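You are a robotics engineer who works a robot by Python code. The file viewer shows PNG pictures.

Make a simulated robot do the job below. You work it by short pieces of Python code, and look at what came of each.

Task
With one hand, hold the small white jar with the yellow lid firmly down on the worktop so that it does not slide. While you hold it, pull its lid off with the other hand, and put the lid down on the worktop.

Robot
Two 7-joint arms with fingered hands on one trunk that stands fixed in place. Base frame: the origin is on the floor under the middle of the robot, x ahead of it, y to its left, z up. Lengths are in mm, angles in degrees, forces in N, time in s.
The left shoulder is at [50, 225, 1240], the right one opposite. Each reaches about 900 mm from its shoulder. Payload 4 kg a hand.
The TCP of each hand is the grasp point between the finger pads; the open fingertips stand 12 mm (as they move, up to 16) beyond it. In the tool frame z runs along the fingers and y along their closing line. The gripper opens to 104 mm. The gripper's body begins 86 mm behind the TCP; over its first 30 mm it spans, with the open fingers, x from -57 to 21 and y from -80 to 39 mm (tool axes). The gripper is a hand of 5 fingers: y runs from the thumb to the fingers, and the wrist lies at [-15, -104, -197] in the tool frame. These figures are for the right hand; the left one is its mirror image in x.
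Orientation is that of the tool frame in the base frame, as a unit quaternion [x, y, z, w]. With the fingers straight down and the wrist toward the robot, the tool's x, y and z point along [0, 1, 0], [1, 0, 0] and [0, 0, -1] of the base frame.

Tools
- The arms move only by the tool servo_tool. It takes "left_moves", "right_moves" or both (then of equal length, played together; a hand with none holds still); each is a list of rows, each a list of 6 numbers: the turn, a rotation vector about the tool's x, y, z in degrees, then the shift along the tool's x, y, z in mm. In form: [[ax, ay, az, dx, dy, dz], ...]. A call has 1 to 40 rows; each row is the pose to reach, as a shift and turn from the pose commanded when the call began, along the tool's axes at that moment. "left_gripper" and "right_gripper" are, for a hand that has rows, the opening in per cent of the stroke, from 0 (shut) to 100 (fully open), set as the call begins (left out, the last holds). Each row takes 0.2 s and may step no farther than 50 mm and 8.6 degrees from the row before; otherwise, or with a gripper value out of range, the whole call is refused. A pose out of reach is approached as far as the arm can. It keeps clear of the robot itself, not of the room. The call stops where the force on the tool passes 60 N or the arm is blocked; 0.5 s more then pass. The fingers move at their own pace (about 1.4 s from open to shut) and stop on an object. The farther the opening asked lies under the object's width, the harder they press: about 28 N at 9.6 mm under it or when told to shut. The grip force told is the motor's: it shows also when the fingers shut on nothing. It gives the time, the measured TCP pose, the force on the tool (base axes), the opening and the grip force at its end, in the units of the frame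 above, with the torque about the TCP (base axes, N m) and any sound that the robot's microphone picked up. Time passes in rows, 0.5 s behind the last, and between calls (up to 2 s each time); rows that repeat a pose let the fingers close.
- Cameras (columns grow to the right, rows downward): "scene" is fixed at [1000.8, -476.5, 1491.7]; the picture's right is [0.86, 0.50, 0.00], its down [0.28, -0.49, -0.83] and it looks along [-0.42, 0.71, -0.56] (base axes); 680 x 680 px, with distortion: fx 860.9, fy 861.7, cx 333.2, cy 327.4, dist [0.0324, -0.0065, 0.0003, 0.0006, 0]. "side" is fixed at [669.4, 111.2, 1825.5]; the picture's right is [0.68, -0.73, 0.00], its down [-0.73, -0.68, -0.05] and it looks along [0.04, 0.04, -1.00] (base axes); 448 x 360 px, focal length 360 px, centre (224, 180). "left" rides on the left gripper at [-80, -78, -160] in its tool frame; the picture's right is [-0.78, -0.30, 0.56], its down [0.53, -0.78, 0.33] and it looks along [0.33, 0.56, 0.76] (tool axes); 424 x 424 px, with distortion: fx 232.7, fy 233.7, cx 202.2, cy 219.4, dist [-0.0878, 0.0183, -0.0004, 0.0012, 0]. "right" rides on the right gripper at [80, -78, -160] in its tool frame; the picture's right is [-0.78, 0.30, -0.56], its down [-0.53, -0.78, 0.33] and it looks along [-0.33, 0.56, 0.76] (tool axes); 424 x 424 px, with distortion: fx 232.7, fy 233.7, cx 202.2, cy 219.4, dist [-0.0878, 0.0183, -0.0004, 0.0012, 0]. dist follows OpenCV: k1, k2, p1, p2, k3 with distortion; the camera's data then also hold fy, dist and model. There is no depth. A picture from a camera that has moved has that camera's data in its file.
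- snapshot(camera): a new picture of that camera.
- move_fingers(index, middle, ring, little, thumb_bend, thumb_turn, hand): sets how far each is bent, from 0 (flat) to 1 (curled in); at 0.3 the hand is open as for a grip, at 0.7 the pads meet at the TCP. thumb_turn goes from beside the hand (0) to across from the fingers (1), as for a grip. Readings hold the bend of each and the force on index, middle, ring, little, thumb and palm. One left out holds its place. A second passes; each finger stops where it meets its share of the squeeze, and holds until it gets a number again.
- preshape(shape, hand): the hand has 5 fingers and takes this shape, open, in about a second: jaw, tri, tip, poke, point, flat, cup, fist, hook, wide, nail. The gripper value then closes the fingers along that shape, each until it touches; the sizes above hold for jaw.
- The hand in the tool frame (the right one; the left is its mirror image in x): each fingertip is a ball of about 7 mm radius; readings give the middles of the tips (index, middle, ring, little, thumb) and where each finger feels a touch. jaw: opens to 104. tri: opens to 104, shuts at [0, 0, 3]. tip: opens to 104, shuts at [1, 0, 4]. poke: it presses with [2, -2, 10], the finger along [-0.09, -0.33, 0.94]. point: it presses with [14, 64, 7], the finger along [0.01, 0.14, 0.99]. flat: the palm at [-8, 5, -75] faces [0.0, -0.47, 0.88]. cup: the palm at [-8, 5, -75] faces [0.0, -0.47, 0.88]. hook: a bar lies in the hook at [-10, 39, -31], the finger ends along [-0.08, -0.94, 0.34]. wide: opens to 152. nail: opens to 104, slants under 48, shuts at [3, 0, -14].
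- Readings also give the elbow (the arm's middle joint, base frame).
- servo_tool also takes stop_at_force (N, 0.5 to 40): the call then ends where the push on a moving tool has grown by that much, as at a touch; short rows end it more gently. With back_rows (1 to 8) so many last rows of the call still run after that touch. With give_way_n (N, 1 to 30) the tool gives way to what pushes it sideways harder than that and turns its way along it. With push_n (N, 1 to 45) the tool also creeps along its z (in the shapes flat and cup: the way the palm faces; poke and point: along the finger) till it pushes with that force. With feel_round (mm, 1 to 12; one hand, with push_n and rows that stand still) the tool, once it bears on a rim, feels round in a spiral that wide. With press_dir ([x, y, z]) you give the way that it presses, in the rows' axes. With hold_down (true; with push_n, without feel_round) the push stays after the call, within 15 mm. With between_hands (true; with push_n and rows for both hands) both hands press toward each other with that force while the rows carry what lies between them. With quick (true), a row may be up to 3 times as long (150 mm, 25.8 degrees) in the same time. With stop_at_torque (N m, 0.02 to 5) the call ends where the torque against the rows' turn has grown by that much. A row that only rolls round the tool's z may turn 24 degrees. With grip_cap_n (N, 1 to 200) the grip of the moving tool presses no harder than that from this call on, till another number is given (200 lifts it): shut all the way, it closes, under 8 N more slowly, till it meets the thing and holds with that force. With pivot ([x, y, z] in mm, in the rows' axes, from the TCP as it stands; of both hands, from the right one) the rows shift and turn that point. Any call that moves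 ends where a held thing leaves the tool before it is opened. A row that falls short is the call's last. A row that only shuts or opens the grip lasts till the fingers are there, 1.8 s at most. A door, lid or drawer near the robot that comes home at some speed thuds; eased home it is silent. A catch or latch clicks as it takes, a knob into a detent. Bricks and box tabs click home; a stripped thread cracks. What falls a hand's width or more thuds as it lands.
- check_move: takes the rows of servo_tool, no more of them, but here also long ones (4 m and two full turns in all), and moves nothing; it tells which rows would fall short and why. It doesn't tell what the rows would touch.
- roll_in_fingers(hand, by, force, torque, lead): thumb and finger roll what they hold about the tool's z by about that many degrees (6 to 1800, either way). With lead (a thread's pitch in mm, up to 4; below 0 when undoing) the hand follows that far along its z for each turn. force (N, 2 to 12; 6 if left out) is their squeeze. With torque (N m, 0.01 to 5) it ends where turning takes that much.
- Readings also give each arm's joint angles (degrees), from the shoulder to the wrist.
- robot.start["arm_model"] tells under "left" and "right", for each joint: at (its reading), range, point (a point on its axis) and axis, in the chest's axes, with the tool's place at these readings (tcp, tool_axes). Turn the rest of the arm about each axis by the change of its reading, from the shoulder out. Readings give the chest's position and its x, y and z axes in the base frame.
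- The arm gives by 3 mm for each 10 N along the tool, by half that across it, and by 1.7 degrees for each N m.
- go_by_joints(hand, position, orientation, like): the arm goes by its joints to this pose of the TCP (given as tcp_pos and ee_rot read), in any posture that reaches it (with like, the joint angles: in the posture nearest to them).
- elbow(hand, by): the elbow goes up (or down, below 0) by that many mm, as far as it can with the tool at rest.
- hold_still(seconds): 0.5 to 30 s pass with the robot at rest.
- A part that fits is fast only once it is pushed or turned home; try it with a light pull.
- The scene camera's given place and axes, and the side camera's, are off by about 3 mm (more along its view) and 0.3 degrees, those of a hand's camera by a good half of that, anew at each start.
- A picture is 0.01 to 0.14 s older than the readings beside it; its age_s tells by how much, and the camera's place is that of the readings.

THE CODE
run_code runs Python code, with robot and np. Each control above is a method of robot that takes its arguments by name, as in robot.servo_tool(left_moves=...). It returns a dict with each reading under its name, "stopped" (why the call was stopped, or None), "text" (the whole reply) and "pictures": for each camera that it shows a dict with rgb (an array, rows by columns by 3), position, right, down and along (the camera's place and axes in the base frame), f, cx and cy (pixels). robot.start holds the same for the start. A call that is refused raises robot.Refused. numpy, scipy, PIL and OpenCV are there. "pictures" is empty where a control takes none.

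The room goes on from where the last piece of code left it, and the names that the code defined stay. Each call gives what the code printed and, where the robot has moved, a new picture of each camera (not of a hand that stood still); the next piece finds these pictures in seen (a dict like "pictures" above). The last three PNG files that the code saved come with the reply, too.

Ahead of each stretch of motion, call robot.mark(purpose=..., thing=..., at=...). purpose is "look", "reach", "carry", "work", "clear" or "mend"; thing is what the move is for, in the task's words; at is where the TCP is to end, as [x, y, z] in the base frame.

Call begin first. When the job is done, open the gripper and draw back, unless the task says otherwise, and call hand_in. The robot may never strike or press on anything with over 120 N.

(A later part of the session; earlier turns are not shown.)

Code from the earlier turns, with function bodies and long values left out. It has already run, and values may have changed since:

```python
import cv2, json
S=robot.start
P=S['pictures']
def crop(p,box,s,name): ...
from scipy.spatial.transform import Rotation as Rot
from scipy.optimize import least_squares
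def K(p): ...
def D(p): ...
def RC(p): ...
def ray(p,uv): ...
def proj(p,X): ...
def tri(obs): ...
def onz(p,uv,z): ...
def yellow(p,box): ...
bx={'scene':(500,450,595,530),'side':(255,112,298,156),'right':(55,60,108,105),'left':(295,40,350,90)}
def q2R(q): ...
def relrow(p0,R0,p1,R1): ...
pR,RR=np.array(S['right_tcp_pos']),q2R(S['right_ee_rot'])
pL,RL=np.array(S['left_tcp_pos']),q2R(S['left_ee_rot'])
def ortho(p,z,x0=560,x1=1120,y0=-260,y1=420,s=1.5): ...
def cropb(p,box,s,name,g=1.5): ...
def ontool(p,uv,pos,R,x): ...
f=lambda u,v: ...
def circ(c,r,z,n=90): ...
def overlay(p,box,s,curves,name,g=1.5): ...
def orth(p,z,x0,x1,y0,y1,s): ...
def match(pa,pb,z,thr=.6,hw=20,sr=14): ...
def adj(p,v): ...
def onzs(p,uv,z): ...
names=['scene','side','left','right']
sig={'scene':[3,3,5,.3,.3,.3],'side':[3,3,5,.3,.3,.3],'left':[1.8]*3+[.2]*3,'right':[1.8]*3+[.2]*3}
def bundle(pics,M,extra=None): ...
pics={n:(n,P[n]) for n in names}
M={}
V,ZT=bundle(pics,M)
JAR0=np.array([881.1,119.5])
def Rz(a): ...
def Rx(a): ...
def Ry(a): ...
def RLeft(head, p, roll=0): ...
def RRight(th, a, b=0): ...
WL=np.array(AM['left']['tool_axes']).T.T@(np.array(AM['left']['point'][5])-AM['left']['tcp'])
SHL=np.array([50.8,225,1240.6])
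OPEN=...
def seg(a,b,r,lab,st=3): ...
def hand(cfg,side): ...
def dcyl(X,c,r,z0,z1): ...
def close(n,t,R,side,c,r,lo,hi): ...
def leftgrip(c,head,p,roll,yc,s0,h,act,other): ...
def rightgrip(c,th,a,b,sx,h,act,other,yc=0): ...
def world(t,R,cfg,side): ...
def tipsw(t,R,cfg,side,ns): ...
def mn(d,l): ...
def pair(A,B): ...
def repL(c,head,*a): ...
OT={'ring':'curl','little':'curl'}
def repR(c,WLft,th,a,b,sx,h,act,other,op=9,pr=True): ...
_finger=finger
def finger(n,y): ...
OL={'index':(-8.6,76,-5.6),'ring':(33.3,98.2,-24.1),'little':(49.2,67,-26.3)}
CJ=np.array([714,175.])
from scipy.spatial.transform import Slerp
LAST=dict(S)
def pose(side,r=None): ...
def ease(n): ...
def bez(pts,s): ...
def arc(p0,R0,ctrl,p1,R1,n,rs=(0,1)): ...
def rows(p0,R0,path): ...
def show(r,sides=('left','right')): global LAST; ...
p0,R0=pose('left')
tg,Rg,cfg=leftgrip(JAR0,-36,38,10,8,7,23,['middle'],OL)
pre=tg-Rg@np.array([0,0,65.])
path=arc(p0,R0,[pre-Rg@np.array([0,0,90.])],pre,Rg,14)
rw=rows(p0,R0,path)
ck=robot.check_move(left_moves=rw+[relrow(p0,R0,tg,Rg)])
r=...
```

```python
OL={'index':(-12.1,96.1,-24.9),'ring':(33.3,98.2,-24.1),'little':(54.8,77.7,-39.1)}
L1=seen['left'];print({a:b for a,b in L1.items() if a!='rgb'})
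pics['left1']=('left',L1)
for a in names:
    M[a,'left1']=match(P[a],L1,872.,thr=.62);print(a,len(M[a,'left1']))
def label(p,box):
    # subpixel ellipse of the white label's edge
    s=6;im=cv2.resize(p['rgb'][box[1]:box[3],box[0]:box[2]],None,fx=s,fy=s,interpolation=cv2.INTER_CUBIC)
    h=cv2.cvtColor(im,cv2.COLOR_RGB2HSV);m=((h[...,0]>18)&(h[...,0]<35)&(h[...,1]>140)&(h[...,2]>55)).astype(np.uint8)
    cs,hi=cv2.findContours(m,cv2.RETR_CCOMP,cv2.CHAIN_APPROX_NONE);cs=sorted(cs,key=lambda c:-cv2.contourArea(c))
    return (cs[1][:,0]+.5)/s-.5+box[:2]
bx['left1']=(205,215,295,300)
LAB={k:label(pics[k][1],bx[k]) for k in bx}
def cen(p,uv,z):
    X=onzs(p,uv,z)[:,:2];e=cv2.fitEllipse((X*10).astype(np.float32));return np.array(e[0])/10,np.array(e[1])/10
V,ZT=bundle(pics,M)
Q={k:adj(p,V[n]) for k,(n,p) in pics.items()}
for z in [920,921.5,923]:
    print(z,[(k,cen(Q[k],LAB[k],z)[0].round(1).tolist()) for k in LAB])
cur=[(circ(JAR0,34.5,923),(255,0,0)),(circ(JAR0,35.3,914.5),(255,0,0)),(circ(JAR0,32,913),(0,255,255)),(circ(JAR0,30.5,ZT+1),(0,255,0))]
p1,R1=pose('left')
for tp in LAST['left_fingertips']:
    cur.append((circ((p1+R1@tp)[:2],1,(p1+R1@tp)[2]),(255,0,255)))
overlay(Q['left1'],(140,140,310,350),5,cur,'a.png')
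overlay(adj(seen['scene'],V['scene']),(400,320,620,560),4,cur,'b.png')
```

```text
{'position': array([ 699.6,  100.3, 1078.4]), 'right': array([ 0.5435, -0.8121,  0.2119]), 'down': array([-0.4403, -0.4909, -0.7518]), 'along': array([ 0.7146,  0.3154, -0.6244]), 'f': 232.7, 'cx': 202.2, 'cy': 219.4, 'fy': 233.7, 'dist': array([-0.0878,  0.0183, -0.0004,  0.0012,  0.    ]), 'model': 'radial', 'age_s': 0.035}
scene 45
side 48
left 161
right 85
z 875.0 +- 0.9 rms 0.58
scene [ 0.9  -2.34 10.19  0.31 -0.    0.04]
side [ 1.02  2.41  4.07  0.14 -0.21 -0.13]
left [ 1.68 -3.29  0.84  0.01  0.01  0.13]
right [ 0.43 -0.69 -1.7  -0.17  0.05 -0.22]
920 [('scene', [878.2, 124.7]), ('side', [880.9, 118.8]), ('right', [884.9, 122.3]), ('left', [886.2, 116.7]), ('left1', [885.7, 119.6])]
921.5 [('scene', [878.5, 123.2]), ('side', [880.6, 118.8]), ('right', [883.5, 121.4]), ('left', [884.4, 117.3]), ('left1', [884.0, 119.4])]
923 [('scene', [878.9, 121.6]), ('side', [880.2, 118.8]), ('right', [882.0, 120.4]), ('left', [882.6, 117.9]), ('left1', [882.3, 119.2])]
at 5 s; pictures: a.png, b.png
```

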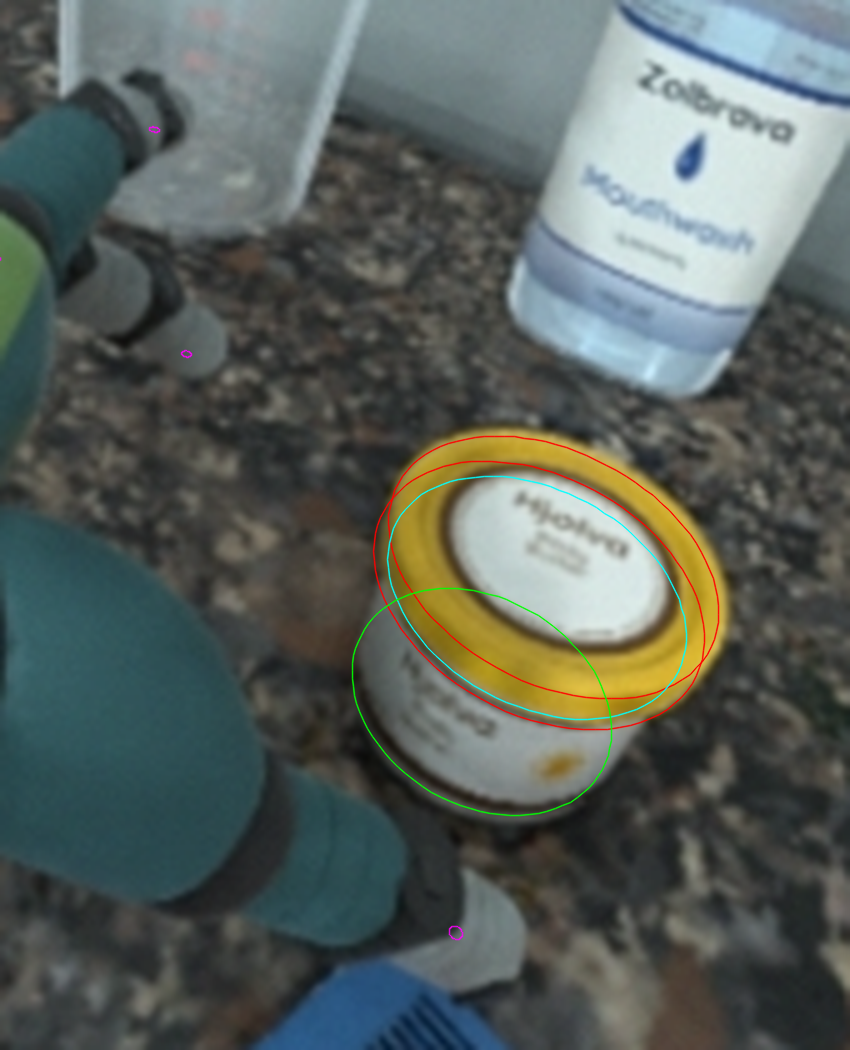

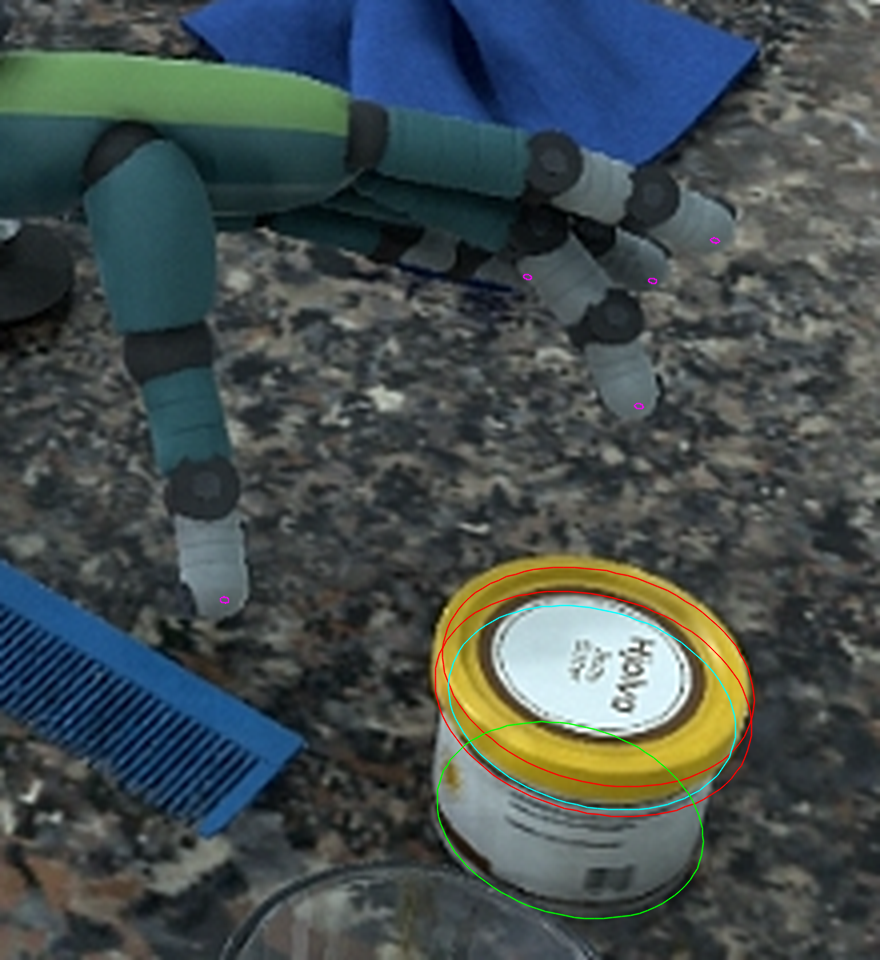

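```python
HP={'left':(pL,RL),'right':(pR,RR),'left1':(p1,R1)}
T0L=np.array(S['left_fingertips']);T0R=np.array(S['right_fingertips']);T1=np.array(LAST['left_fingertips'])
# (camera picture, hand pose, tip in tool, pixel)
FT=[('scene','left',T0L[0],(180+838/4-.4,612/4-.4)),('scene','left',T0L[4],(180+473/4-.4,546/4-.4)),
('scene','right',T0R[2],(455/4-.4,200+1015/4-.4)),('scene','right',T0R[3],(362/4-.4,200+977/4-.4)),
('scene','left1',T1[4],(400+215/4-.4,320+587/4-.4)),('scene','left1',T1[1],(400+629/4-.4,320+391/4-.4)),('scene','left1',T1[0],(400+708/4-.4,320+222/4-.4)),
('left1','left1',T1[4],(140+478/5-.4,140+937/5-.4)),('left1','left1',T1[1],(140+197/5-.4,140+346/5-.4))]
def mv(p,hp,e):
    q=dict(p);dR=Rot.from_rotvec(np.radians(e[3:])).as_matrix()
    q['position']=hp+e[:3]+dR@(np.array(p['position'])-hp)
    for k in ['right','down','along']: q[k]=dR@np.array(p[k])
    return q
def bundle2(sp,sr):
    hk=list(HP)
    def unpack(x):
        v={n:x[6*i:6*i+6] for i,n in enumerate(names)};E={k:x[28+6*i:34+6*i] for i,k in enumerate(hk)}
        Q={k:adj(mv(p,HP[k][0],E[k]) if k in E else p,v[n]) for k,(n,p) in pics.items()}
        return v,E,Q
    def res(x):
        v,E,Q=unpack(x);z=x[24];r=[v[n]/sig[n] for n in names]+[E[k]/([sp]*3+[sr]*3) for k in hk]
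        for (a,b),m in M.items():
            d=(onzs(Q[a],[u[0] for u in m],z)-onzs(Q[b],[u[1] for u in m],z))[:,:2].ravel()/1.5
            r.append(np.sign(d)*np.sqrt(np.log1p(d*d)))
        for k in LAB: r.append((onzs(Q[k],LAB[k],x[27])[:,:2].mean(0)*0+cenf(Q[k],LAB[k],x[27])-x[25:27])/.7)
        for c,h,tp,uv in FT:
            w=HP[h][0]+E[h][:3]+Rot.from_rotvec(np.radians(E[h][3:])).as_matrix()@HP[h][1]@tp
            r.append((proj(Q[c],w)[0]-uv)/1.5)
        return np.concatenate(r)
    s=least_squares(res,np.r_[np.zeros(24),873.,881,119.5,923,np.zeros(6*len(hk))]);x=s.x;v,E,Q=unpack(x)
    print('z',x[24].round(1),'jar',x[25:28].round(1),'cost',round(s.cost,1));print({k:e.round(1).tolist() for k,e in {**v,**E}.items()});print((s.fun[-2*len(FT):]*1.5).round(1))
    return x,v,E,Q
def cenf(p,uv,z):
    X=onzs(p,uv,z)[:,:2];m=X.mean(0);Y=X-m;c=np.linalg.lstsq(np.c_[2*Y,np.ones(len(Y))],(Y**2).sum(1),rcond=None)[0];return m+c[:2]
x,v,E,Q2=bundle2(.5,.1)
x,v,E,Q2=bundle2(1.5,.3)
```

```text
z 870.7 jar [881.6 120.2 921.5] cost 216.0
{'scene': [1.7, -0.0, 8.2, 0.3, -0.0, 0.0], 'side': [0.7, 0.2, 3.0, 0.2, -0.2, -0.2], 'left': [-0.3, -0.1, -0.1, -0.0, -0.0, -0.0], 'right': [-0.0, -0.1, -0.1, 0.0, -0.0, -0.0], 'left1': [0.3, 0.1, 0.2, -0.0, 0.1, 0.0]}
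[-0.1  0.9 -1.2 -0.8  0.1 -1.3  0.4  0.3  0.9  0.   0.7  0.9 -0.1  1.7
 -2.3 -1.2 -1.4 -0.1]
z 870.5 jar [882.  120.2 921.4] cost 214.0
{'scene': [1.8, -0.1, 6.6, 0.3, -0.0, 0.0], 'side': [0.6, 0.2, 1.5, 0.2, -0.2, -0.2], 'left': [-0.7, -0.1, 0.1, -0.1, -0.0, 0.0], 'right': [-0.2, -0.4, -0.3, 0.1, -0.1, -0.1], 'left1': [0.7, -0.1, 0.6, -0.1, 0.1, 0.0]}
[-0.4  1.  -1.4 -0.7  0.  -1.2  0.3  0.5  1.  -0.2  0.7  0.8 -0.1  1.7
 -1.7 -1.5 -1.  -0.2]
at 5 s; pictures: none, as the robot has not moved
```

```python
x,v,E,Q=bundle2(.5,.1);V=v;print({k:e.round(2).tolist() for k,e in V.items()})
ZT=871.;JAR0=np.array([881.7,120.2])
for a in [(38,8,12,6,23),(38,6,12,6,24),(40,6,14,6,23),(36,8,12,6,24),(40,8,14,6,23)]:
    repL(JAR0,-37,*a,['middle'],OL)
    W=repL(CJ,-90,*a,['middle'],OL)
    print('   plug',mn(dcyl(W[0],(672,230),24,ZT,ZT+11)-W[1],W[2]),mn(dcyl(W[0],(672,230),8,ZT,ZT+27)-W[1],W[2]))
    for d in [-5,0,5]:
        repR(CJ,W,d,12,0,0,54,['index','middle'],OT)
```

```text
z 870.7 jar [881.6 120.2 921.5] cost 216.0
{'scene': [1.7, -0.0, 8.2, 0.3, -0.0, 0.0], 'side': [0.7, 0.2, 3.0, 0.2, -0.2, -0.2], 'left': [-0.3, -0.1, -0.1, -0.0, -0.0, -0.0], 'right': [-0.0, -0.1, -0.1, 0.0, -0.0, -0.0], 'left1': [0.3, 0.1, 0.2, -0.0, 0.1, 0.0]}
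[-0.1  0.9 -1.2 -0.8  0.1 -1.3  0.4  0.3  0.9  0.   0.7  0.9 -0.1  1.7
 -2.3 -1.2 -1.4 -0.1]
{'scene': [1.72, -0.01, 8.17, 0.31, -0.04, 0.0], 'side': [0.69, 0.22, 3.05, 0.17, -0.2, -0.19], 'left': [0.36, -1.82, 3.78, 0.02, -0.04, 0.06], 'right': [-0.62, -0.52, -0.61, -0.1, 0.05, -0.19]}
(38, 8, 12, 6, 23, ['middle']) reach 674.2 table 7.9(little2) lid 6.4(thumb1) body 29.9(index0) {'middle': [-7.0, 38.0, 17.0], 'thumb': [-2.0, -39.0, 16.0]}
(38, 8, 12, 6, 23, ['middle']) reach 601.7 table 7.9(little2) lid 6.4(thumb1) body 29.9(index0) {'middle': [-7.0, 38.0, 17.0], 'thumb': [-2.0, -39.0, 16.0]}
   plug 12.6(thumb1) 10.6(thumb0)
   R (-5, 12, 0, 0, 54) reach 669.0 [(np.float64(5.8), 'thumb2', 'thumb1'), (np.float64(7.7), 'thumb2', 'thumb1'), (np.float64(25.8), 'cam', 'cam')] [np.float64(47.3), np.float64(43.7), np.float64(49.5)]
   R (0, 12, 0, 0, 54) reach 668.0 [(np.float64(7.2), 'index2', 'middle1'), (np.float64(9.7), 'index2', 'middle1'), (np.float64(26.8), 'cam', 'cam')] [np.float64(47.3), np.float64(43.7), np.float64(49.5)]
   R (5, 12, 0, 0, 54) reach 668.0 [(np.float64(5.0), 'index2', 'middle1'), (np.float64(6.8), 'index2', 'middle1'), (np.float64(29.1), 'cam', 'cam')] [np.float64(47.3), np.float64(43.7), np.float64(49.5)]
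(38, 6, 12, 6, 24, ['middle']) reach 673.7 table 6.1(little2) lid 4.8(thumb1) body 30.0(index0) {'middle': [-7.0, 38.0, 16.0], 'thumb': [-2.0, -39.0, 18.0]}
(38, 6, 12, 6, 24, ['middle']) reach 602.5 table 6.1(little2) lid 4.8(thumb1) body 30.0(index0) {'middle': [-7.0, 38.0, 16.0], 'thumb': [-2.0, -39.0, 18.0]}
   plug 14.4(thumb1) 12.6(thumb1)
   R (-5, 12, 0, 0, 54) reach 669.0 [(np.float64(4.3), 'thumb2', 'thumb1'), (np.float64(6.5), 'thumb2', 'thumb1'), (np.float64(19.9), 'cam', 'cam')] [np.float64(47.3), np.float64(43.7), np.float64(49.5)]
   R (0, 12, 0, 0, 54) reach 668.0 [(np.float64(6.7), 'thumb2', 'thumb1'), (np.float64(9.4), 'thumb2', 'thumb1'), (np.float64(21.3), 'cam', 'cam')] [np.float64(47.3), np.float64(43.7), np.float64(49.5)]
   R (5, 12, 0, 0, 54) reach 668.0 [(np.float64(5.8), 'index2', 'middle1'), (np.float64(7.4), 'index2', 'middle1'), (np.float64(24.0), 'cam', 'cam')] [np.float64(47.3), np.float64(43.7), np.float64(49.5)]
(40, 6, 14, 6, 23, ['middle']) reach 674.2 table 7.4(little2) lid 5.2(thumb1) body 28.4(index0) {'middle': [-8.0, 38.0, 16.0], 'thumb': [-3.0, -39.0, 18.0]}
(40, 6, 14, 6, 23, ['middle']) reach 597.6 table 7.4(little2) lid 5.2(thumb1) body 28.4(index0) {'middle': [-8.0, 38.0, 16.0], 'thumb': [-3.0, -39.0, 18.0]}
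   plug 14.2(thumb1) 13.2(thumb1)
   R (-5, 12, 0, 0, 54) reach 669.0 [(np.float64(4.3), 'thumb2', 'thumb1'), (np.float64(6.2), 'thumb2', 'thumb1'), (np.float64(17.4), 'cam', 'cam')] [np.float64(47.3), np.float64(43.7), np.float64(49.5)]
   R (0, 12, 0, 0, 54) reach 668.0 [(np.float64(6.8), 'thumb2', 'thumb1'), (np.float64(8.8), 'index1', 'index1'), (np.float64(18.2), 'cam', 'cam')] [np.float64(47.3), np.float64(43.7), np.float64(49.5)]
   R (5, 12, 0, 0, 54) reach 668.0 [(np.float64(5.8), 'index2', 'middle1'), (np.float64(5.5), 'index1', 'index1'), (np.float64(20.4), 'cam', 'cam')] [np.float64(47.3), np.float64(43.7), np.float64(49.5)]
(36, 8, 12, 6, 24, ['middle']) reach 673.3 table 6.7(little2) lid 6.3(thumb1) body 30.5(index0) {'middle': [-7.0, 38.0, 18.0], 'thumb': [-2.0, -39.0, 18.0]}
(36, 8, 12, 6, 24, ['middle']) reach 605.2 table 6.7(little2) lid 6.3(thumb1) body 30.5(index0) {'middle': [-7.0, 38.0, 18.0], 'thumb': [-2.0, -39.0, 18.0]}
   plug 12.9(thumb1) 10.2(thumb0)
   R (-5, 12, 0, 0, 54) reach 669.0 [(np.float64(5.7), 'thumb2', 'thumb1'), (np.float64(7.7), 'thumb2', 'thumb1'), (np.float64(29.4), 'cam', 'cam')] [np.float64(47.3), np.float64(43.7), np.float64(49.5)]
   R (0, 12, 0, 0, 54) reach 668.0 [(np.float64(6.8), 'index2', 'middle1'), (np.float64(9.3), 'index2', 'middle1'), (np.float64(30.9), 'cam', 'cam')] [np.float64(47.3), np.float64(43.7), np.float64(49.5)]
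   R (5, 12, 0, 0, 54) reach 668.0 [(np.float64(4.7), 'index2', 'middle1'), (np.float64(6.5), 'index2', 'middle1'), (np.float64(33.5), 'cam', 'cam')] [np.float64(47.3), np.float64(43.7), np.float64(49.5)]
(40, 8, 14, 6, 23, ['middle']) reach 674.2 table 8.7(thumb2) lid 6.2(thumb1) body 29.1(index0) {'middle': [-8.0, 38.0, 18.0], 'thumb': [-3.0, -39.0, 17.0]}
(40, 8, 14, 6, 23, ['middle']) reach 596.1 table 8.7(thumb2) lid 6.2(thumb1) body 29.1(index0) {'middle': [-8.0, 38.0, 18.0], 'thumb': [-3.0, -39.0, 17.0]}
   plug 13.4(thumb1) 12.4(thumb0)
   R (-5, 12, 0, 0, 54) reach 669.0 [(np.float64(5.0), 'thumb2', 'thumb1'), (np.float64(6.6), 'thumb2', 'thumb1'), (np.float64(22.9), 'cam', 'cam')] [np.float64(47.3), np.float64(43.7), np.float64(49.5)]
   R (0, 12, 0, 0, 54) reach 668.0 [(np.float64(6.6), 'index2', 'middle1'), (np.float64(8.1), 'index1', 'index1'), (np.float64(23.3), 'cam', 'cam')] [np.float64(47.3), np.float64(43.7), np.float64(49.5)]
   R (5, 12, 0, 0, 54) reach 668.0 [(np.float64(4.3), 'index2', 'middle1'), (np.float64(4.9), 'index1', 'index1'), (np.float64(25.1), 'cam', 'cam')] [np.float64(47.3), np.float64(43.7), np.float64(49.5)]
at 5 s; pictures: none, as the robot has not moved
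```

```python
GP=(38,8,12,5,23.3)
tg,Rg,cfg=leftgrip(JAR0,-37,*GP,['middle'],OL);print(tg,cfg)
p0,R0=pose('left')
rw=rows(p0,R0,arc(p0,R0,[],tg,Rg,6))
ck=robot.check_move(left_moves=rw);print(ck['text'])
if 'every row is in reach' in ck['text']:
    robot.mark(purpose='reach',thing='small white jar',at=tg.round(0).tolist())
    r=robot.servo_tool(left_moves=rw);show(r,['left'])
    p1,R1=pose('left');print((p1+np.array(r['left_fingertips'])@R1.T).round(1))
    cur=[(circ(JAR0,34.5,923),(255,0,0)),(circ(JAR0,35.3,914.5),(255,0,0)),(circ(JAR0,30.5,ZT+1),(0,255,0))]
    for tp in LAST['left_fingertips']: cur.append((circ((p1+R1@tp)[:2],1,(p1+R1@tp)[2]),(255,0,255)))
    overlay(adj(r['pictures']['left'],V['left']),(130,140,320,360),4,cur,'a.png')
    overlay(adj(r['pictures']['scene'],V['scene']),(440,380,660,580),4,cur,'b.png')
```

```text
[870.48504217 113.625449   894.3       ] {'index': (-12.1, 96.1, -24.9), 'ring': (33.3, 98.2, -24.1), 'little': (54.8, 77.7, -39.1), 'middle': 48.85623463674279, 'thumb': -27.333278389992476}
rows 6 max step 14.5 0.5
every row is in reach
left fingertips at the last pose, as now bent (base frame): [[916.0, 194.0, 933.0], [910.0, 173.0, 895.0], [899.0, 216.0, 898.0], [868.0, 216.0, 888.0], [843.0, 70.0, 888.0]]
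time_s: 6.3
left_tcp_pos: [870.0, 112.0, 894.6]
left_ee_rot: [0.312, 0.84, -0.081, 0.436]
left_wrist_force: [-0.9, -0.7, 0.3]
left_ft_torque: [-0.03, 0.01, -0.01]
left_finger_gap: 136.1
left_gripper_force: 0.0
left_shape: fingers
left_bend: [0.0, 0.24, 0.0, 0.0, 0.32, 1.0]
left_finger forces: [0.0, 0.1, 0.0, 0.0, 0.0, 0.0]
left_fingertips: [[-12.1, 96.1, -24.9], [11.6, 69.3, 2.9], [33.3, 98.2, -24.1], [54.8, 77.7, -39.1], [-2.3, -51.7, 3.4]]
left_joint angles: [58.6, -3.7, -31.3, 22.0, -34.3, -26.2, 125.7]
left_elbow: [356.4, 191.9, 1075.4]
left joints allow a turn about the tool's z of: [20.0, -10.0]
[[915.3 192.8 932.3]
 [908.3 171.  893.2]
 [897.8 214.7 896.5]
 [866.3 214.4 886. ]
 [842.5  68.6 887.3]]
Traceback (most recent call last):
  File "code18", line 13, in <module>
    overlay(adj(r['pictures']['left'],V['left']),(130,140,320,360),4,cur,'a.png')
                ~~~~~~~~~~~~~^^^^^^^^
KeyError: 'left'
at 6 s; pictures: scene, left, side
```

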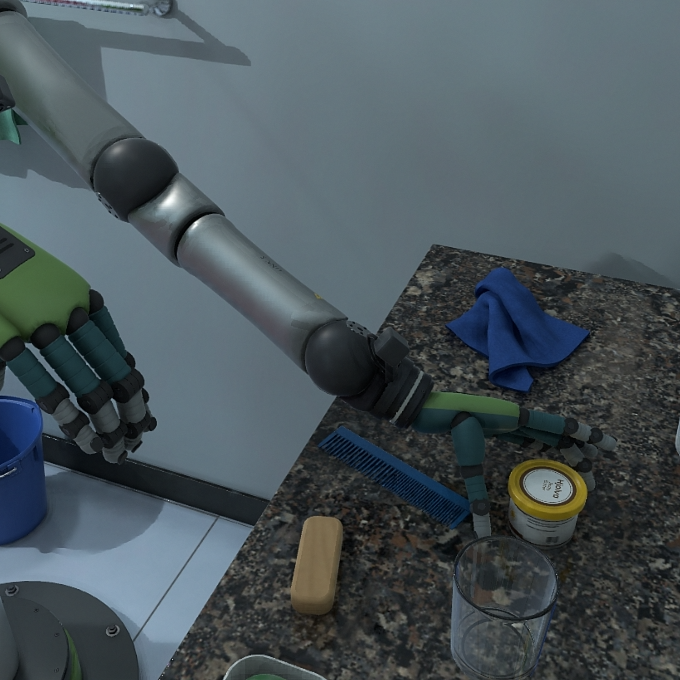

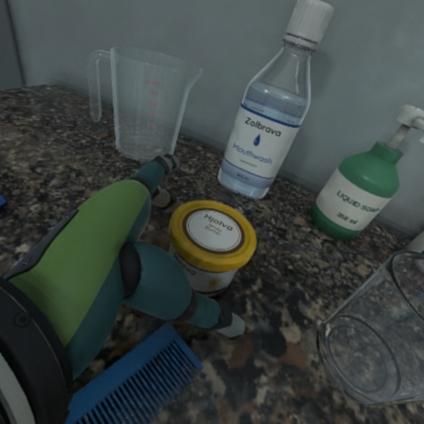

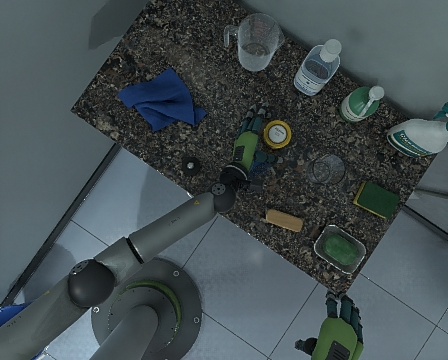

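```python
L2=seen['left'];SC2=seen['scene']
print(cen(adj(L2,V['left']),label(L2,(160,190,265,280)),921.5))
robot.mark(purpose='reach',thing='small white jar',at=tg.round(0).tolist())
r=robot.move_fingers(middle=0.7,thumb_bend=0.85,hand='left');show(r,['left'])
p1,R1=pose('left');print((p1+np.array(r['left_fingertips'])@R1.T).round(1))
```

```text
(array([880.84707031, 119.87114258]), array([48.56750183, 49.1971283 ]))
time_s: 7.6
left_tcp_pos: [870.0, 112.5, 894.9]
left_ee_rot: [0.313, 0.84, -0.079, 0.436]
left_wrist_force: [-0.1, -0.2, 0.6]
left_mean force: [-0.11, 0.11, 0.44]
left_ft_torque: [0.09, -0.05, -0.05]
left_finger_gap: 100.0
left_gripper_force: 10.6
left_shape: fingers
left_bend: [0.0, 0.35, 0.0, 0.0, 0.85, 1.0]
left_finger forces: [0.1, 10.4, 0.0, 0.1, 10.0, 0.0]
left_fingertips: [[-12.1, 96.1, -24.9], [13.9, 51.2, 7.1], [33.3, 98.2, -24.1], [54.8, 77.7, -39.1], [-10.6, -15.5, 4.9]]
left_touch: [-, [13.2, 47.1, 6.9], -, -, [-8.0, -10.1, 3.0]]
left_joint angles: [58.5, -3.7, -31.4, 22.2, -34.3, -26.3, 125.7]
left_elbow: [356.4, 191.9, 1075.4]
[[915.3 193.1 933. ]
 [899.4 156.5 886.9]
 [897.8 215.2 897.3]
 [866.3 214.9 886.7]
 [868.6  93.4 898. ]]
at 8 s; pictures: scene, left, side
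```

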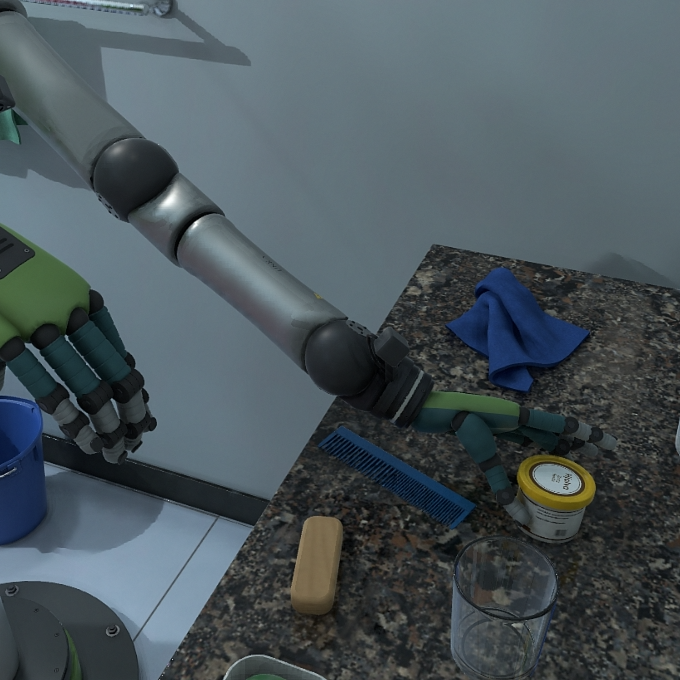

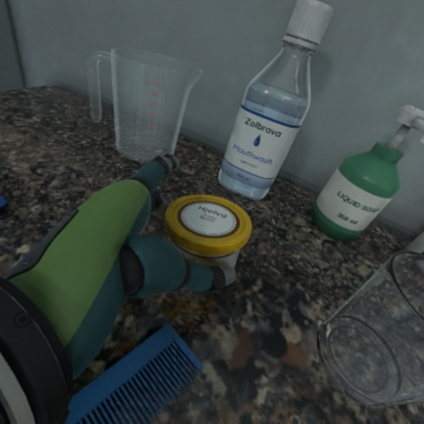

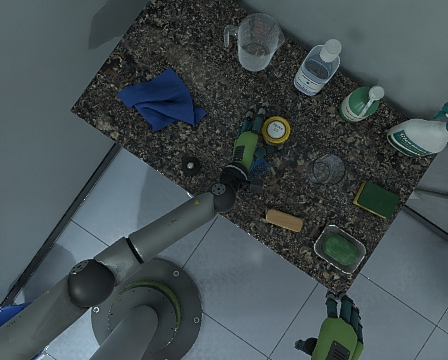

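```python
L3=adj(seen['left'],V['left']);SC3=adj(seen['scene'],V['scene']);SD3=adj(seen['side'],V['side'])
cropb(L3,(130,150,280,310),6,'a.png',1.8)
cropb(SC3,(450,400,630,560),6,'b.png',1.8)
def fitlid(views,c0,r=24.4):
    def res(x):
        n=np.array([x[3],x[4],1.]);n/=np.linalg.norm(n);o=[]
        for p,uv in views:
            u=cv2.undistortPoints(np.array(uv[::6],float).reshape(-1,1,2),K(p),D(p))[:,0];d=np.c_[u,np.ones(len(u))]@RC(p);s=np.array(p['position'])
            X=s+d*(((x[:3]-s)@n)/(d@n))[:,None];o.append((np.linalg.norm(X-x[:3],axis=1)-x[5])/np.sqrt(len(u)/50))
        return np.concatenate(o)
    s=least_squares(res,np.r_[c0,0,0,r],loss='soft_l1',f_scale=.5);x=s.x
    print('centre',x[:3].round(1),'tilt',np.degrees(np.arctan(x[3:5])).round(1),'r',x[5].round(1),'rms',s.fun.std().round(2));return x
x0=fitlid([(Q[k],LAB[k]) for k in ['scene','left1']],[881,120,921])
x3=fitlid([(SC3,label(SC3,(505,445,605,520))),(L3,label(L3,(155,185,260,265)))],[885,125,921])
```

```text
centre [881.5 120.2 921.6] tilt [ 0.2 -0.2] r 24.3 rms 0.15
centre [886.  129.4 925.5] tilt [1.9 7.7] r 24.5 rms 0.29
at 8 s; pictures: a.png, b.png
```

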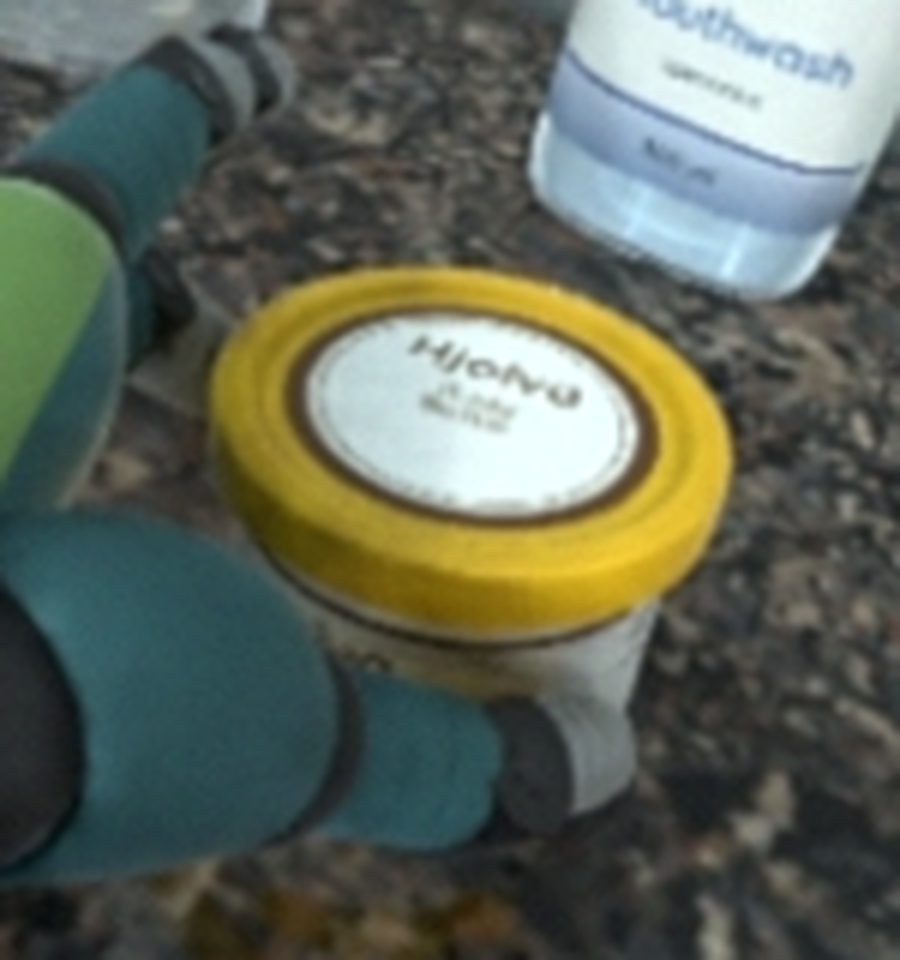

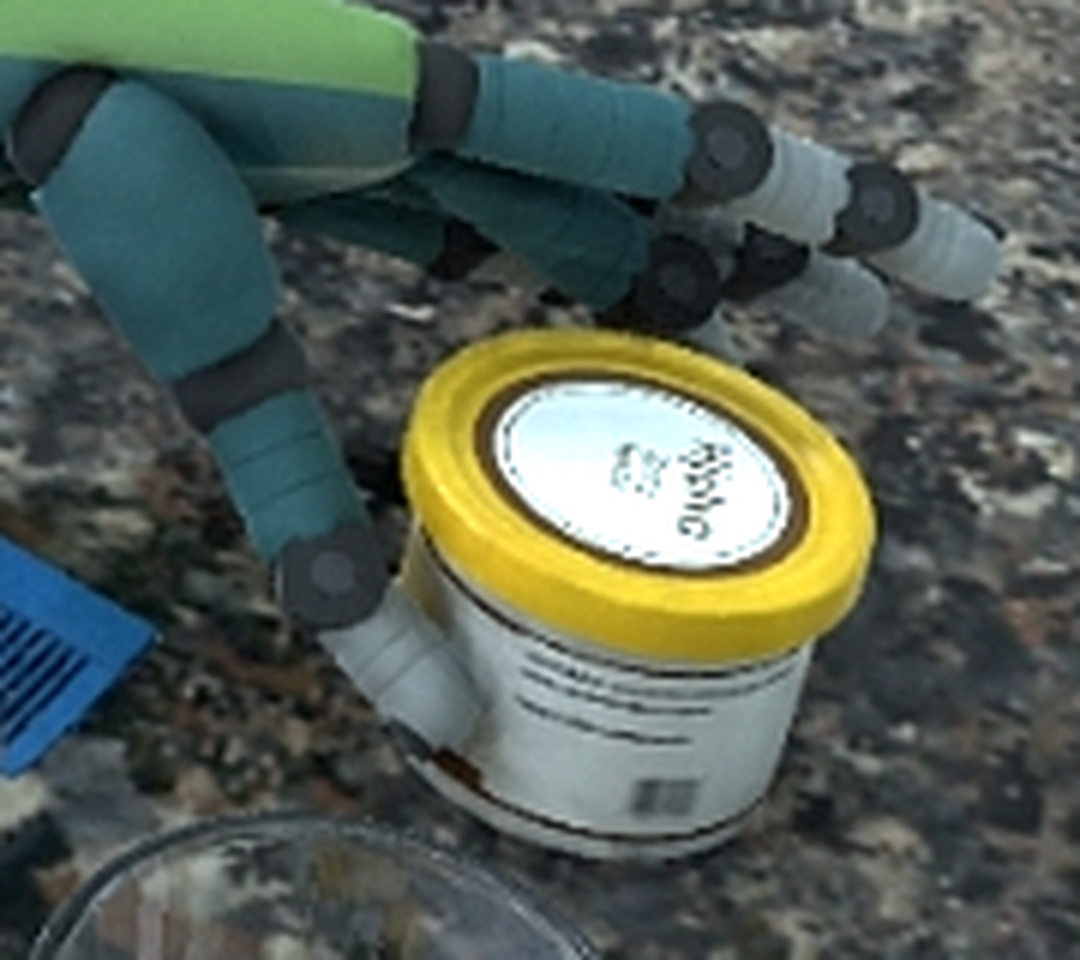

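```python
robot.mark(purpose='reach',thing='yellow lid',at=[714,175,925])
r=robot.preshape(shape='tri',hand='right');show(r)
```

```text
time_s: 8.5
left_tcp_pos: [870.0, 112.4, 894.9]
left_ee_rot: [0.313, 0.84, -0.078, 0.436]
left_wrist_force: [-0.2, -0.3, -0.6]
left_ft_torque: [0.04, 0.0, 0.02]
left_finger_gap: 100.6
left_gripper_force: 10.3
left_shape: fingers
left_bend: [0.0, 0.35, 0.0, 0.0, 0.84, 1.0]
left_finger forces: [0.0, 9.9, 0.1, 0.1, 10.1, 0.0]
left_fingertips: [[-12.1, 96.1, -24.9], [13.9, 51.2, 7.1], [33.3, 98.2, -24.1], [54.8, 77.7, -39.1], [-8.8, -14.4, 4.6]]
left_touch: [-, [11.6, 46.8, 7.4], -, -, [-6.9, -11.4, 4.1]]
left_joint angles: [58.5, -3.7, -31.4, 22.2, -34.4, -26.4, 125.7]
left_elbow: [356.4, 191.9, 1075.4]
right_tcp_pos: [620.9, -178.1, 1122.7]
right_ee_rot: [0.658, 0.753, 0.0, 0.0]
right_wrist_force: [-0.3, 0.6, 0.0]
right_ft_torque: [-0.04, 0.0, 0.04]
right_finger_gap: 102.0
right_gripper_force: 0.0
right_shape: tri
right_bend: [0.31, 0.3, 0.92, 0.92, 0.3, 0.97]
right_finger forces: [0.1, 0.1, 0.0, 0.0, 0.0, 0.1]
right_fingertips: [[8.2, 57.2, 3.1], [-9.1, 58.8, 3.4], [-25.2, -7.6, -49.6], [-36.5, -10.5, -54.4], [0.0, -58.7, 1.9]]
right_joint angles: [67.3, 33.9, -43.1, 98.0, 48.4, -95.1, 34.5]
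right_elbow: [332.9, -408.8, 1138.0]
at 8 s; pictures: scene, side
```

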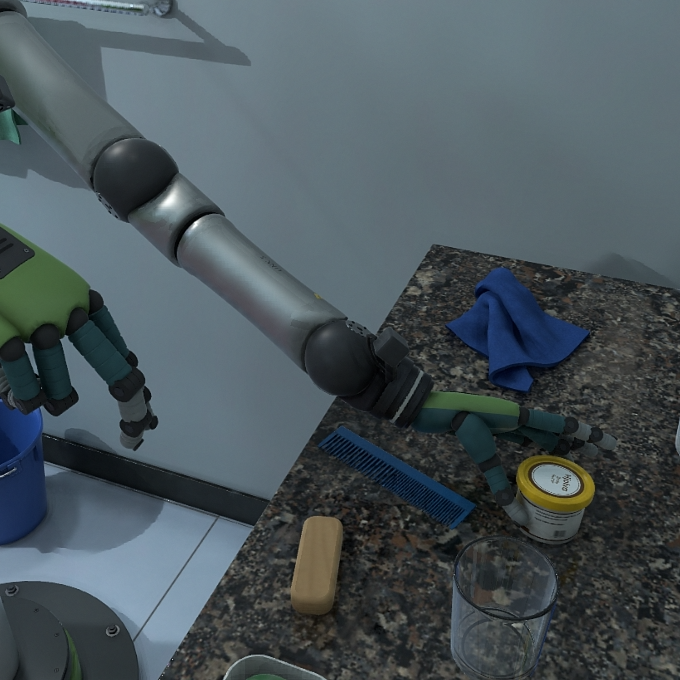

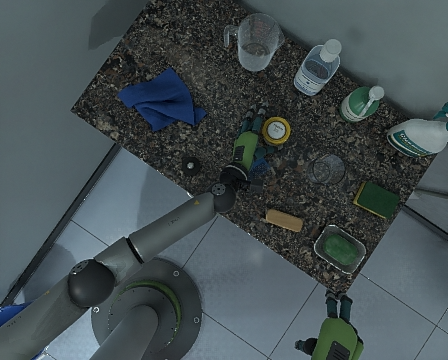

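```python
def snap(n): return adj(robot.snapshot(camera=n)['pictures'][n],V[n])
L4=snap('left');SC4=snap('scene')
x4=fitlid([(SC4,label(SC4,(505,445,605,520))),(L4,label(L4,(155,185,260,265)))],[885,125,921])
p1,R1=pose('left')
cropb(L4,(110,150,280,320),6,'a.png',1.6)
cropb(SC4,(450,400,630,560),6,'b.png',1.6)
nJ=np.array([x4[3],x4[4],1.]);nJ/=np.linalg.norm(nJ)
HL=50.5
bJ=x4[:3]-HL*nJ;print('base',bJ, 'lowest',bJ[2]-30*np.hypot(*nJ[:2]))
nT=R1.T@nJ;bT=R1.T@(bJ-p1);print(nT,bT)
for k in (1,4):
    for w in (np.array(LAST['left_fingertips'][k]),):
        d=w-bT;h=d@nT;print(k,h.round(1),np.linalg.norm(d-h*nT).round(1))
print(LAST['left_touch'])
```

```text
centre [885.9 128.4 925. ] tilt [2.1 6.3] r 24.5 rms 0.27
base [884.06841298 122.8366582  874.85424025] lowest 871.3909663912876
[-0.74157319  0.2493762  -0.6228007 ] [14.48405352 13.77576346 17.58172622]
1 16.3 35.3
4 18.3 34.2
[None, [11.6, 46.8, 7.4], None, None, [-6.9, -11.4, 4.1]]
at 8 s; pictures: a.png, b.png
```

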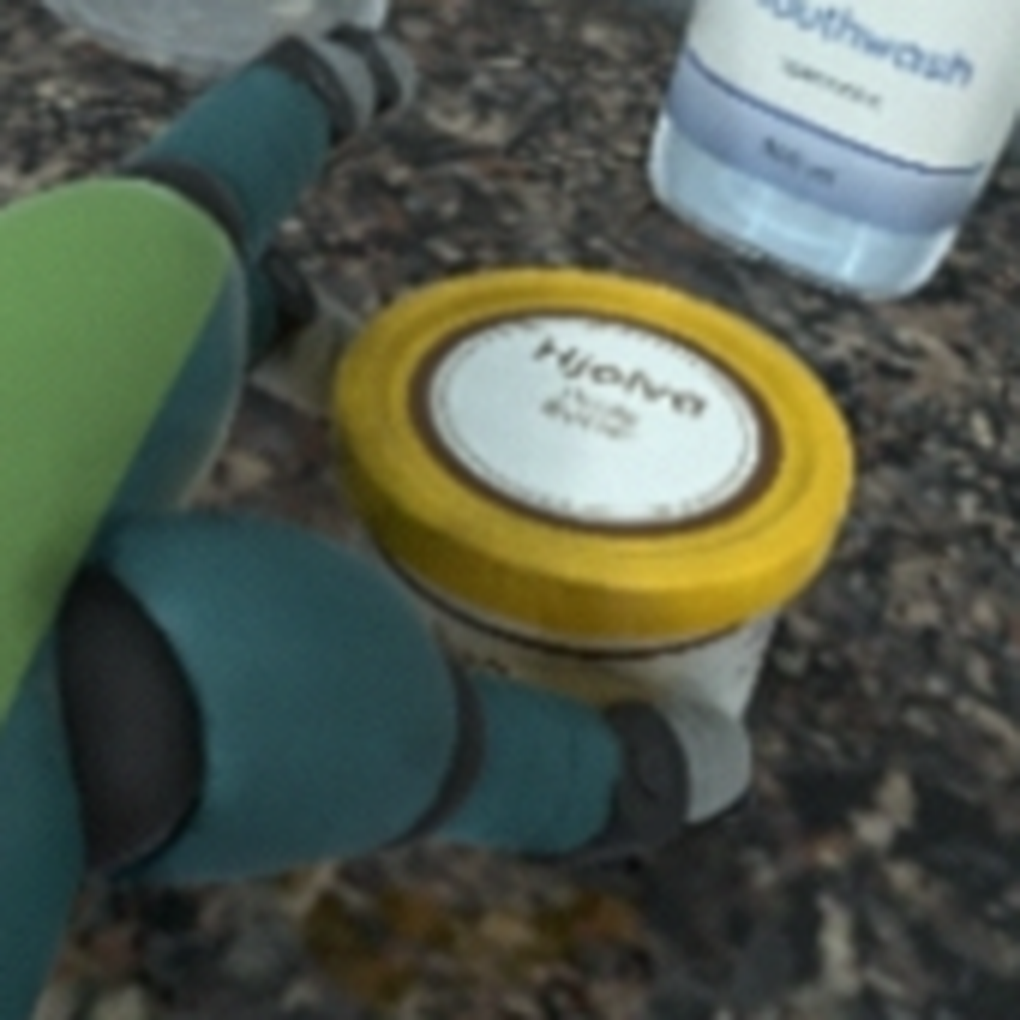

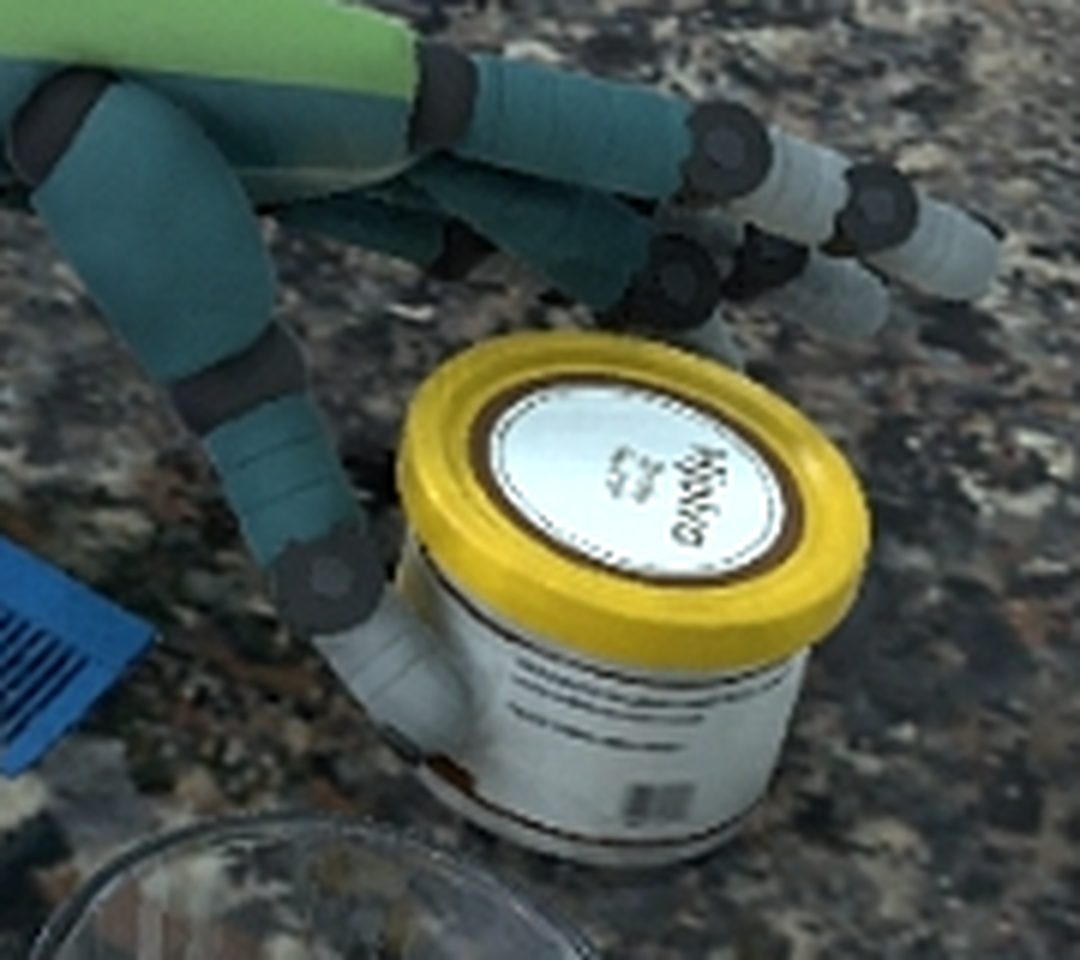

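```python
def tt(a,b): 
    X,e=tri([(SC4,(450+a[0]/6-.4,400+a[1]/6-.4)),(L4,(110+b[0]/6-.4,150+b[1]/6-.4))]);return (R1.T@(X-p1)).round(0),e
print('IP',tt((332,572),(635,775)),'MCP',tt((240,378),(425,755)),'tip',tt((430,720),(700,765)))
print('mPIP',ontool(SC4,(450+672/6,400+280/6),p1,R1,8),'iPIP',ontool(SC4,(450+722/6,400+152/6),p1,R1,-17))
def finger(n,y):
    if isinstance(y,np.ndarray): return y
    if isinstance(y,(tuple,list)):
        b=np.array(OPEN[n][0],float);e=np.array(y,float);return np.array([b,b+(e-b)*.51,b+(e-b)*.81,e])
    return _finger(n,y)
def level(c,head,dz=0):
    # left TCP pose with the jar upright, its base centre at c, tool z heading 'head'
    a=np.cross(R1@nT,[0,0,1]);R=Rot.from_rotvec(a/np.linalg.norm(a)*np.arcsin(np.linalg.norm(a))).as_matrix()@R1
    R=Rz(head-np.degrees(np.arctan2(R[1,2],R[0,2])))@R
    return np.r_[c,ZT+dz]-R@bT,R
print(np.degrees(np.arctan2(R1[1,2],R1[0,2])))
t,R=level(JAR0,-31);print(t,R,np.linalg.norm(t+R@WL-SHL))
```

```text
IP (array([-13., -22., -18.]), [0.7, 0.7]) MCP (array([ -8., -21., -50.]), [1.4, 1.4]) tip (array([-10., -16.,   7.]), [0.1, 0.1])
mPIP [  8.  60. -38.] iPIP [-17.  66. -53.]
-30.579215578247112
[865.79129909 109.13994997 889.25554959] [[-0.34183679  0.65833248  0.67063101]
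 [ 0.57724934  0.71021817 -0.40295576]
 [-0.74157319  0.2493762  -0.6228007 ]] 672.0369813528076
at 8 s; pictures: none, as the robot has not moved
```

```python
CFGL={**OL,'thumb':np.array([(-5,-35,-97),(-8,-23,-50),(-12,-22,-18),(-8.8,-14.4,4.6)],float),'middle':np.array([(8,30,-78),(10,58,-39),(12,58,-9),(13.9,51.2,7.1)],float)}
OPEN['index'][3]=(-8.2,57.2,3.1);OPEN['middle'][3]=(9.1,58.8,3.4)
for c,head in [((714,175),-82),((716,175),-86),((718,175),-90),((720,176),-95)]:
    c=np.array(c,float);t,R=level(c,head);W=world(t,R,CFGL,'left');X,rr,l=W
    print(c,head,'reach',np.linalg.norm(t+R@WL-SHL).round(0),'table',mn(X[:,2]-rr-ZT,l),'lid',mn(dcyl(X,c,35.3,ZT+43.5,ZT+52.5)-rr,l),'plug',mn(dcyl(X,(672,230),24,ZT,ZT+11)-rr,l),mn(dcyl(X,(672,230),8,ZT,ZT+27)-rr,l),'cloth',mn(dcyl(X,(770,350),55,ZT,ZT+35)-rr,l))
    print({n:(Rz(head).T@(t+R@CFGL[n][3]-np.r_[c,ZT])).round(0).tolist() for n in ('thumb','middle')})
    for d in [-10,-5,0,5]:
        repR(c,W,head+90+d,12,0,0,54,['index','middle'],OT)
```

```text
[714. 175.] -82 reach 602.0 table 9.0(middle2) lid 3.1(middle1) plug 18.0(thumb1) 9.9(thumb0) cloth 30.0(palm)
{'thumb': [-2.0, -34.0, 18.0], 'middle': [-0.0, 35.0, 16.0]}
   R (-2, 12, 0, 0, 54) reach 669.0 [(np.float64(2.0), 'thumb2', 'thumb1'), (np.float64(0.7), 'index1', 'index1'), (np.float64(47.0), 'cam', 'cam')] [np.float64(48.4), np.float64(44.7), np.float64(49.5)]
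   R (3, 12, 0, 0, 54) reach 668.0 [(np.float64(1.4), 'index2', 'middle1'), (np.float64(-2.6), 'index1', 'index1'), (np.float64(47.3), 'palm', 'index0')] [np.float64(48.4), np.float64(44.7), np.float64(49.5)]
   R (8, 12, 0, 0, 54) reach 669.0 [(np.float64(-1.1), 'index2', 'middle1'), (np.float64(-5.2), 'index1', 'index1'), (np.float64(46.2), 'palm', 'index0')] [np.float64(48.4), np.float64(44.7), np.float64(49.5)]
   R (13, 12, 0, 0, 54) reach 670.0 [(np.float64(-3.4), 'index2', 'middle1'), (np.float64(-7.8), 'index1', 'index1'), (np.float64(45.1), 'palm', 'index0')] [np.float64(48.4), np.float64(44.7), np.float64(49.5)]
[716. 175.] -86 reach 617.0 table 9.0(middle2) lid 3.1(middle1) plug 16.4(thumb1) 8.8(thumb0) cloth 25.1(palm)
{'thumb': [-2.0, -34.0, 18.0], 'middle': [-0.0, 35.0, 16.0]}
   R (-6, 12, 0, 0, 54) reach 672.0 [(np.float64(2.0), 'thumb2', 'thumb1'), (np.float64(0.7), 'index1', 'index1'), (np.float64(47.0), 'cam', 'cam')] [np.float64(48.4), np.float64(44.7), np.float64(49.5)]
   R (-1, 12, 0, 0, 54) reach 670.0 [(np.float64(1.4), 'index2', 'middle1'), (np.float64(-2.6), 'index1', 'index1'), (np.float64(47.3), 'palm', 'index0')] [np.float64(48.4), np.float64(44.7), np.float64(49.5)]
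   R (4, 12, 0, 0, 54) reach 670.0 [(np.float64(-1.1), 'index2', 'middle1'), (np.float64(-5.2), 'index1', 'index1'), (np.float64(46.2), 'palm', 'index0')] [np.float64(48.4), np.float64(44.7), np.float64(49.5)]
   R (9, 12, 0, 0, 54) reach 671.0 [(np.float64(-3.4), 'index2', 'middle1'), (np.float64(-7.8), 'index1', 'index1'), (np.float64(45.1), 'palm', 'index0')] [np.float64(48.4), np.float64(44.7), np.float64(49.5)]
[718. 175.] -90 reach 632.0 table 9.0(middle2) lid 3.1(middle1) plug 14.9(thumb1) 8.6(thumb0) cloth 21.3(palm)
{'thumb': [-2.0, -34.0, 18.0], 'middle': [-0.0, 35.0, 16.0]}
   R (-10, 12, 0, 0, 54) reach 675.0 [(np.float64(2.0), 'thumb2', 'thumb1'), (np.float64(0.7), 'index1', 'index1'), (np.float64(47.0), 'cam', 'cam')] [np.float64(48.4), np.float64(44.7), np.float64(49.5)]
   R (-5, 12, 0, 0, 54) reach 673.0 [(np.float64(1.4), 'index2', 'middle1'), (np.float64(-2.6), 'index1', 'index1'), (np.float64(47.3), 'palm', 'index0')] [np.float64(48.4), np.float64(44.7), np.float64(49.5)]
   R (0, 12, 0, 0, 54) reach 672.0 [(np.float64(-1.1), 'index2', 'middle1'), (np.float64(-5.2), 'index1', 'index1'), (np.float64(46.2), 'palm', 'index0')] [np.float64(48.4), np.float64(44.7), np.float64(49.5)]
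   R (5, 12, 0, 0, 54) reach 672.0 [(np.float64(-3.4), 'index2', 'middle1'), (np.float64(-7.8), 'index1', 'index1'), (np.float64(45.1), 'palm', 'index0')] [np.float64(48.4), np.float64(44.7), np.float64(49.5)]
[720. 176.] -95 reach 651.0 table 9.0(middle2) lid 3.1(middle1) plug 13.3(thumb1) 8.3(thumb1) cloth 15.5(palm)
{'thumb': [-2.0, -34.0, 18.0], 'middle': [-0.0, 35.0, 16.0]}
   R (-15, 12, 0, 0, 54) reach 680.0 [(np.float64(2.0), 'thumb2', 'thumb1'), (np.float64(0.7), 'index1', 'index1'), (np.float64(47.0), 'cam', 'cam')] [np.float64(48.4), np.float64(44.7), np.float64(49.5)]
   R (-10, 12, 0, 0, 54) reach 677.0 [(np.float64(1.4), 'index2', 'middle1'), (np.float64(-2.6), 'index1', 'index1'), (np.float64(47.3), 'palm', 'index0')] [np.float64(48.4), np.float64(44.7), np.float64(49.5)]
   R (-5, 12, 0, 0, 54) reach 675.0 [(np.float64(-1.1), 'index2', 'middle1'), (np.float64(-5.2), 'index1', 'index1'), (np.float64(46.2), 'palm', 'index0')] [np.float64(48.4), np.float64(44.7), np.float64(49.5)]
   R (0, 12, 0, 0, 54) reach 674.0 [(np.float64(-3.4), 'index2', 'middle1'), (np.float64(-7.8), 'index1', 'index1'), (np.float64(45.1), 'palm', 'index0')] [np.float64(48.4), np.float64(44.7), np.float64(49.5)]
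at 8 s; pictures: none, as the robot has not moved
```

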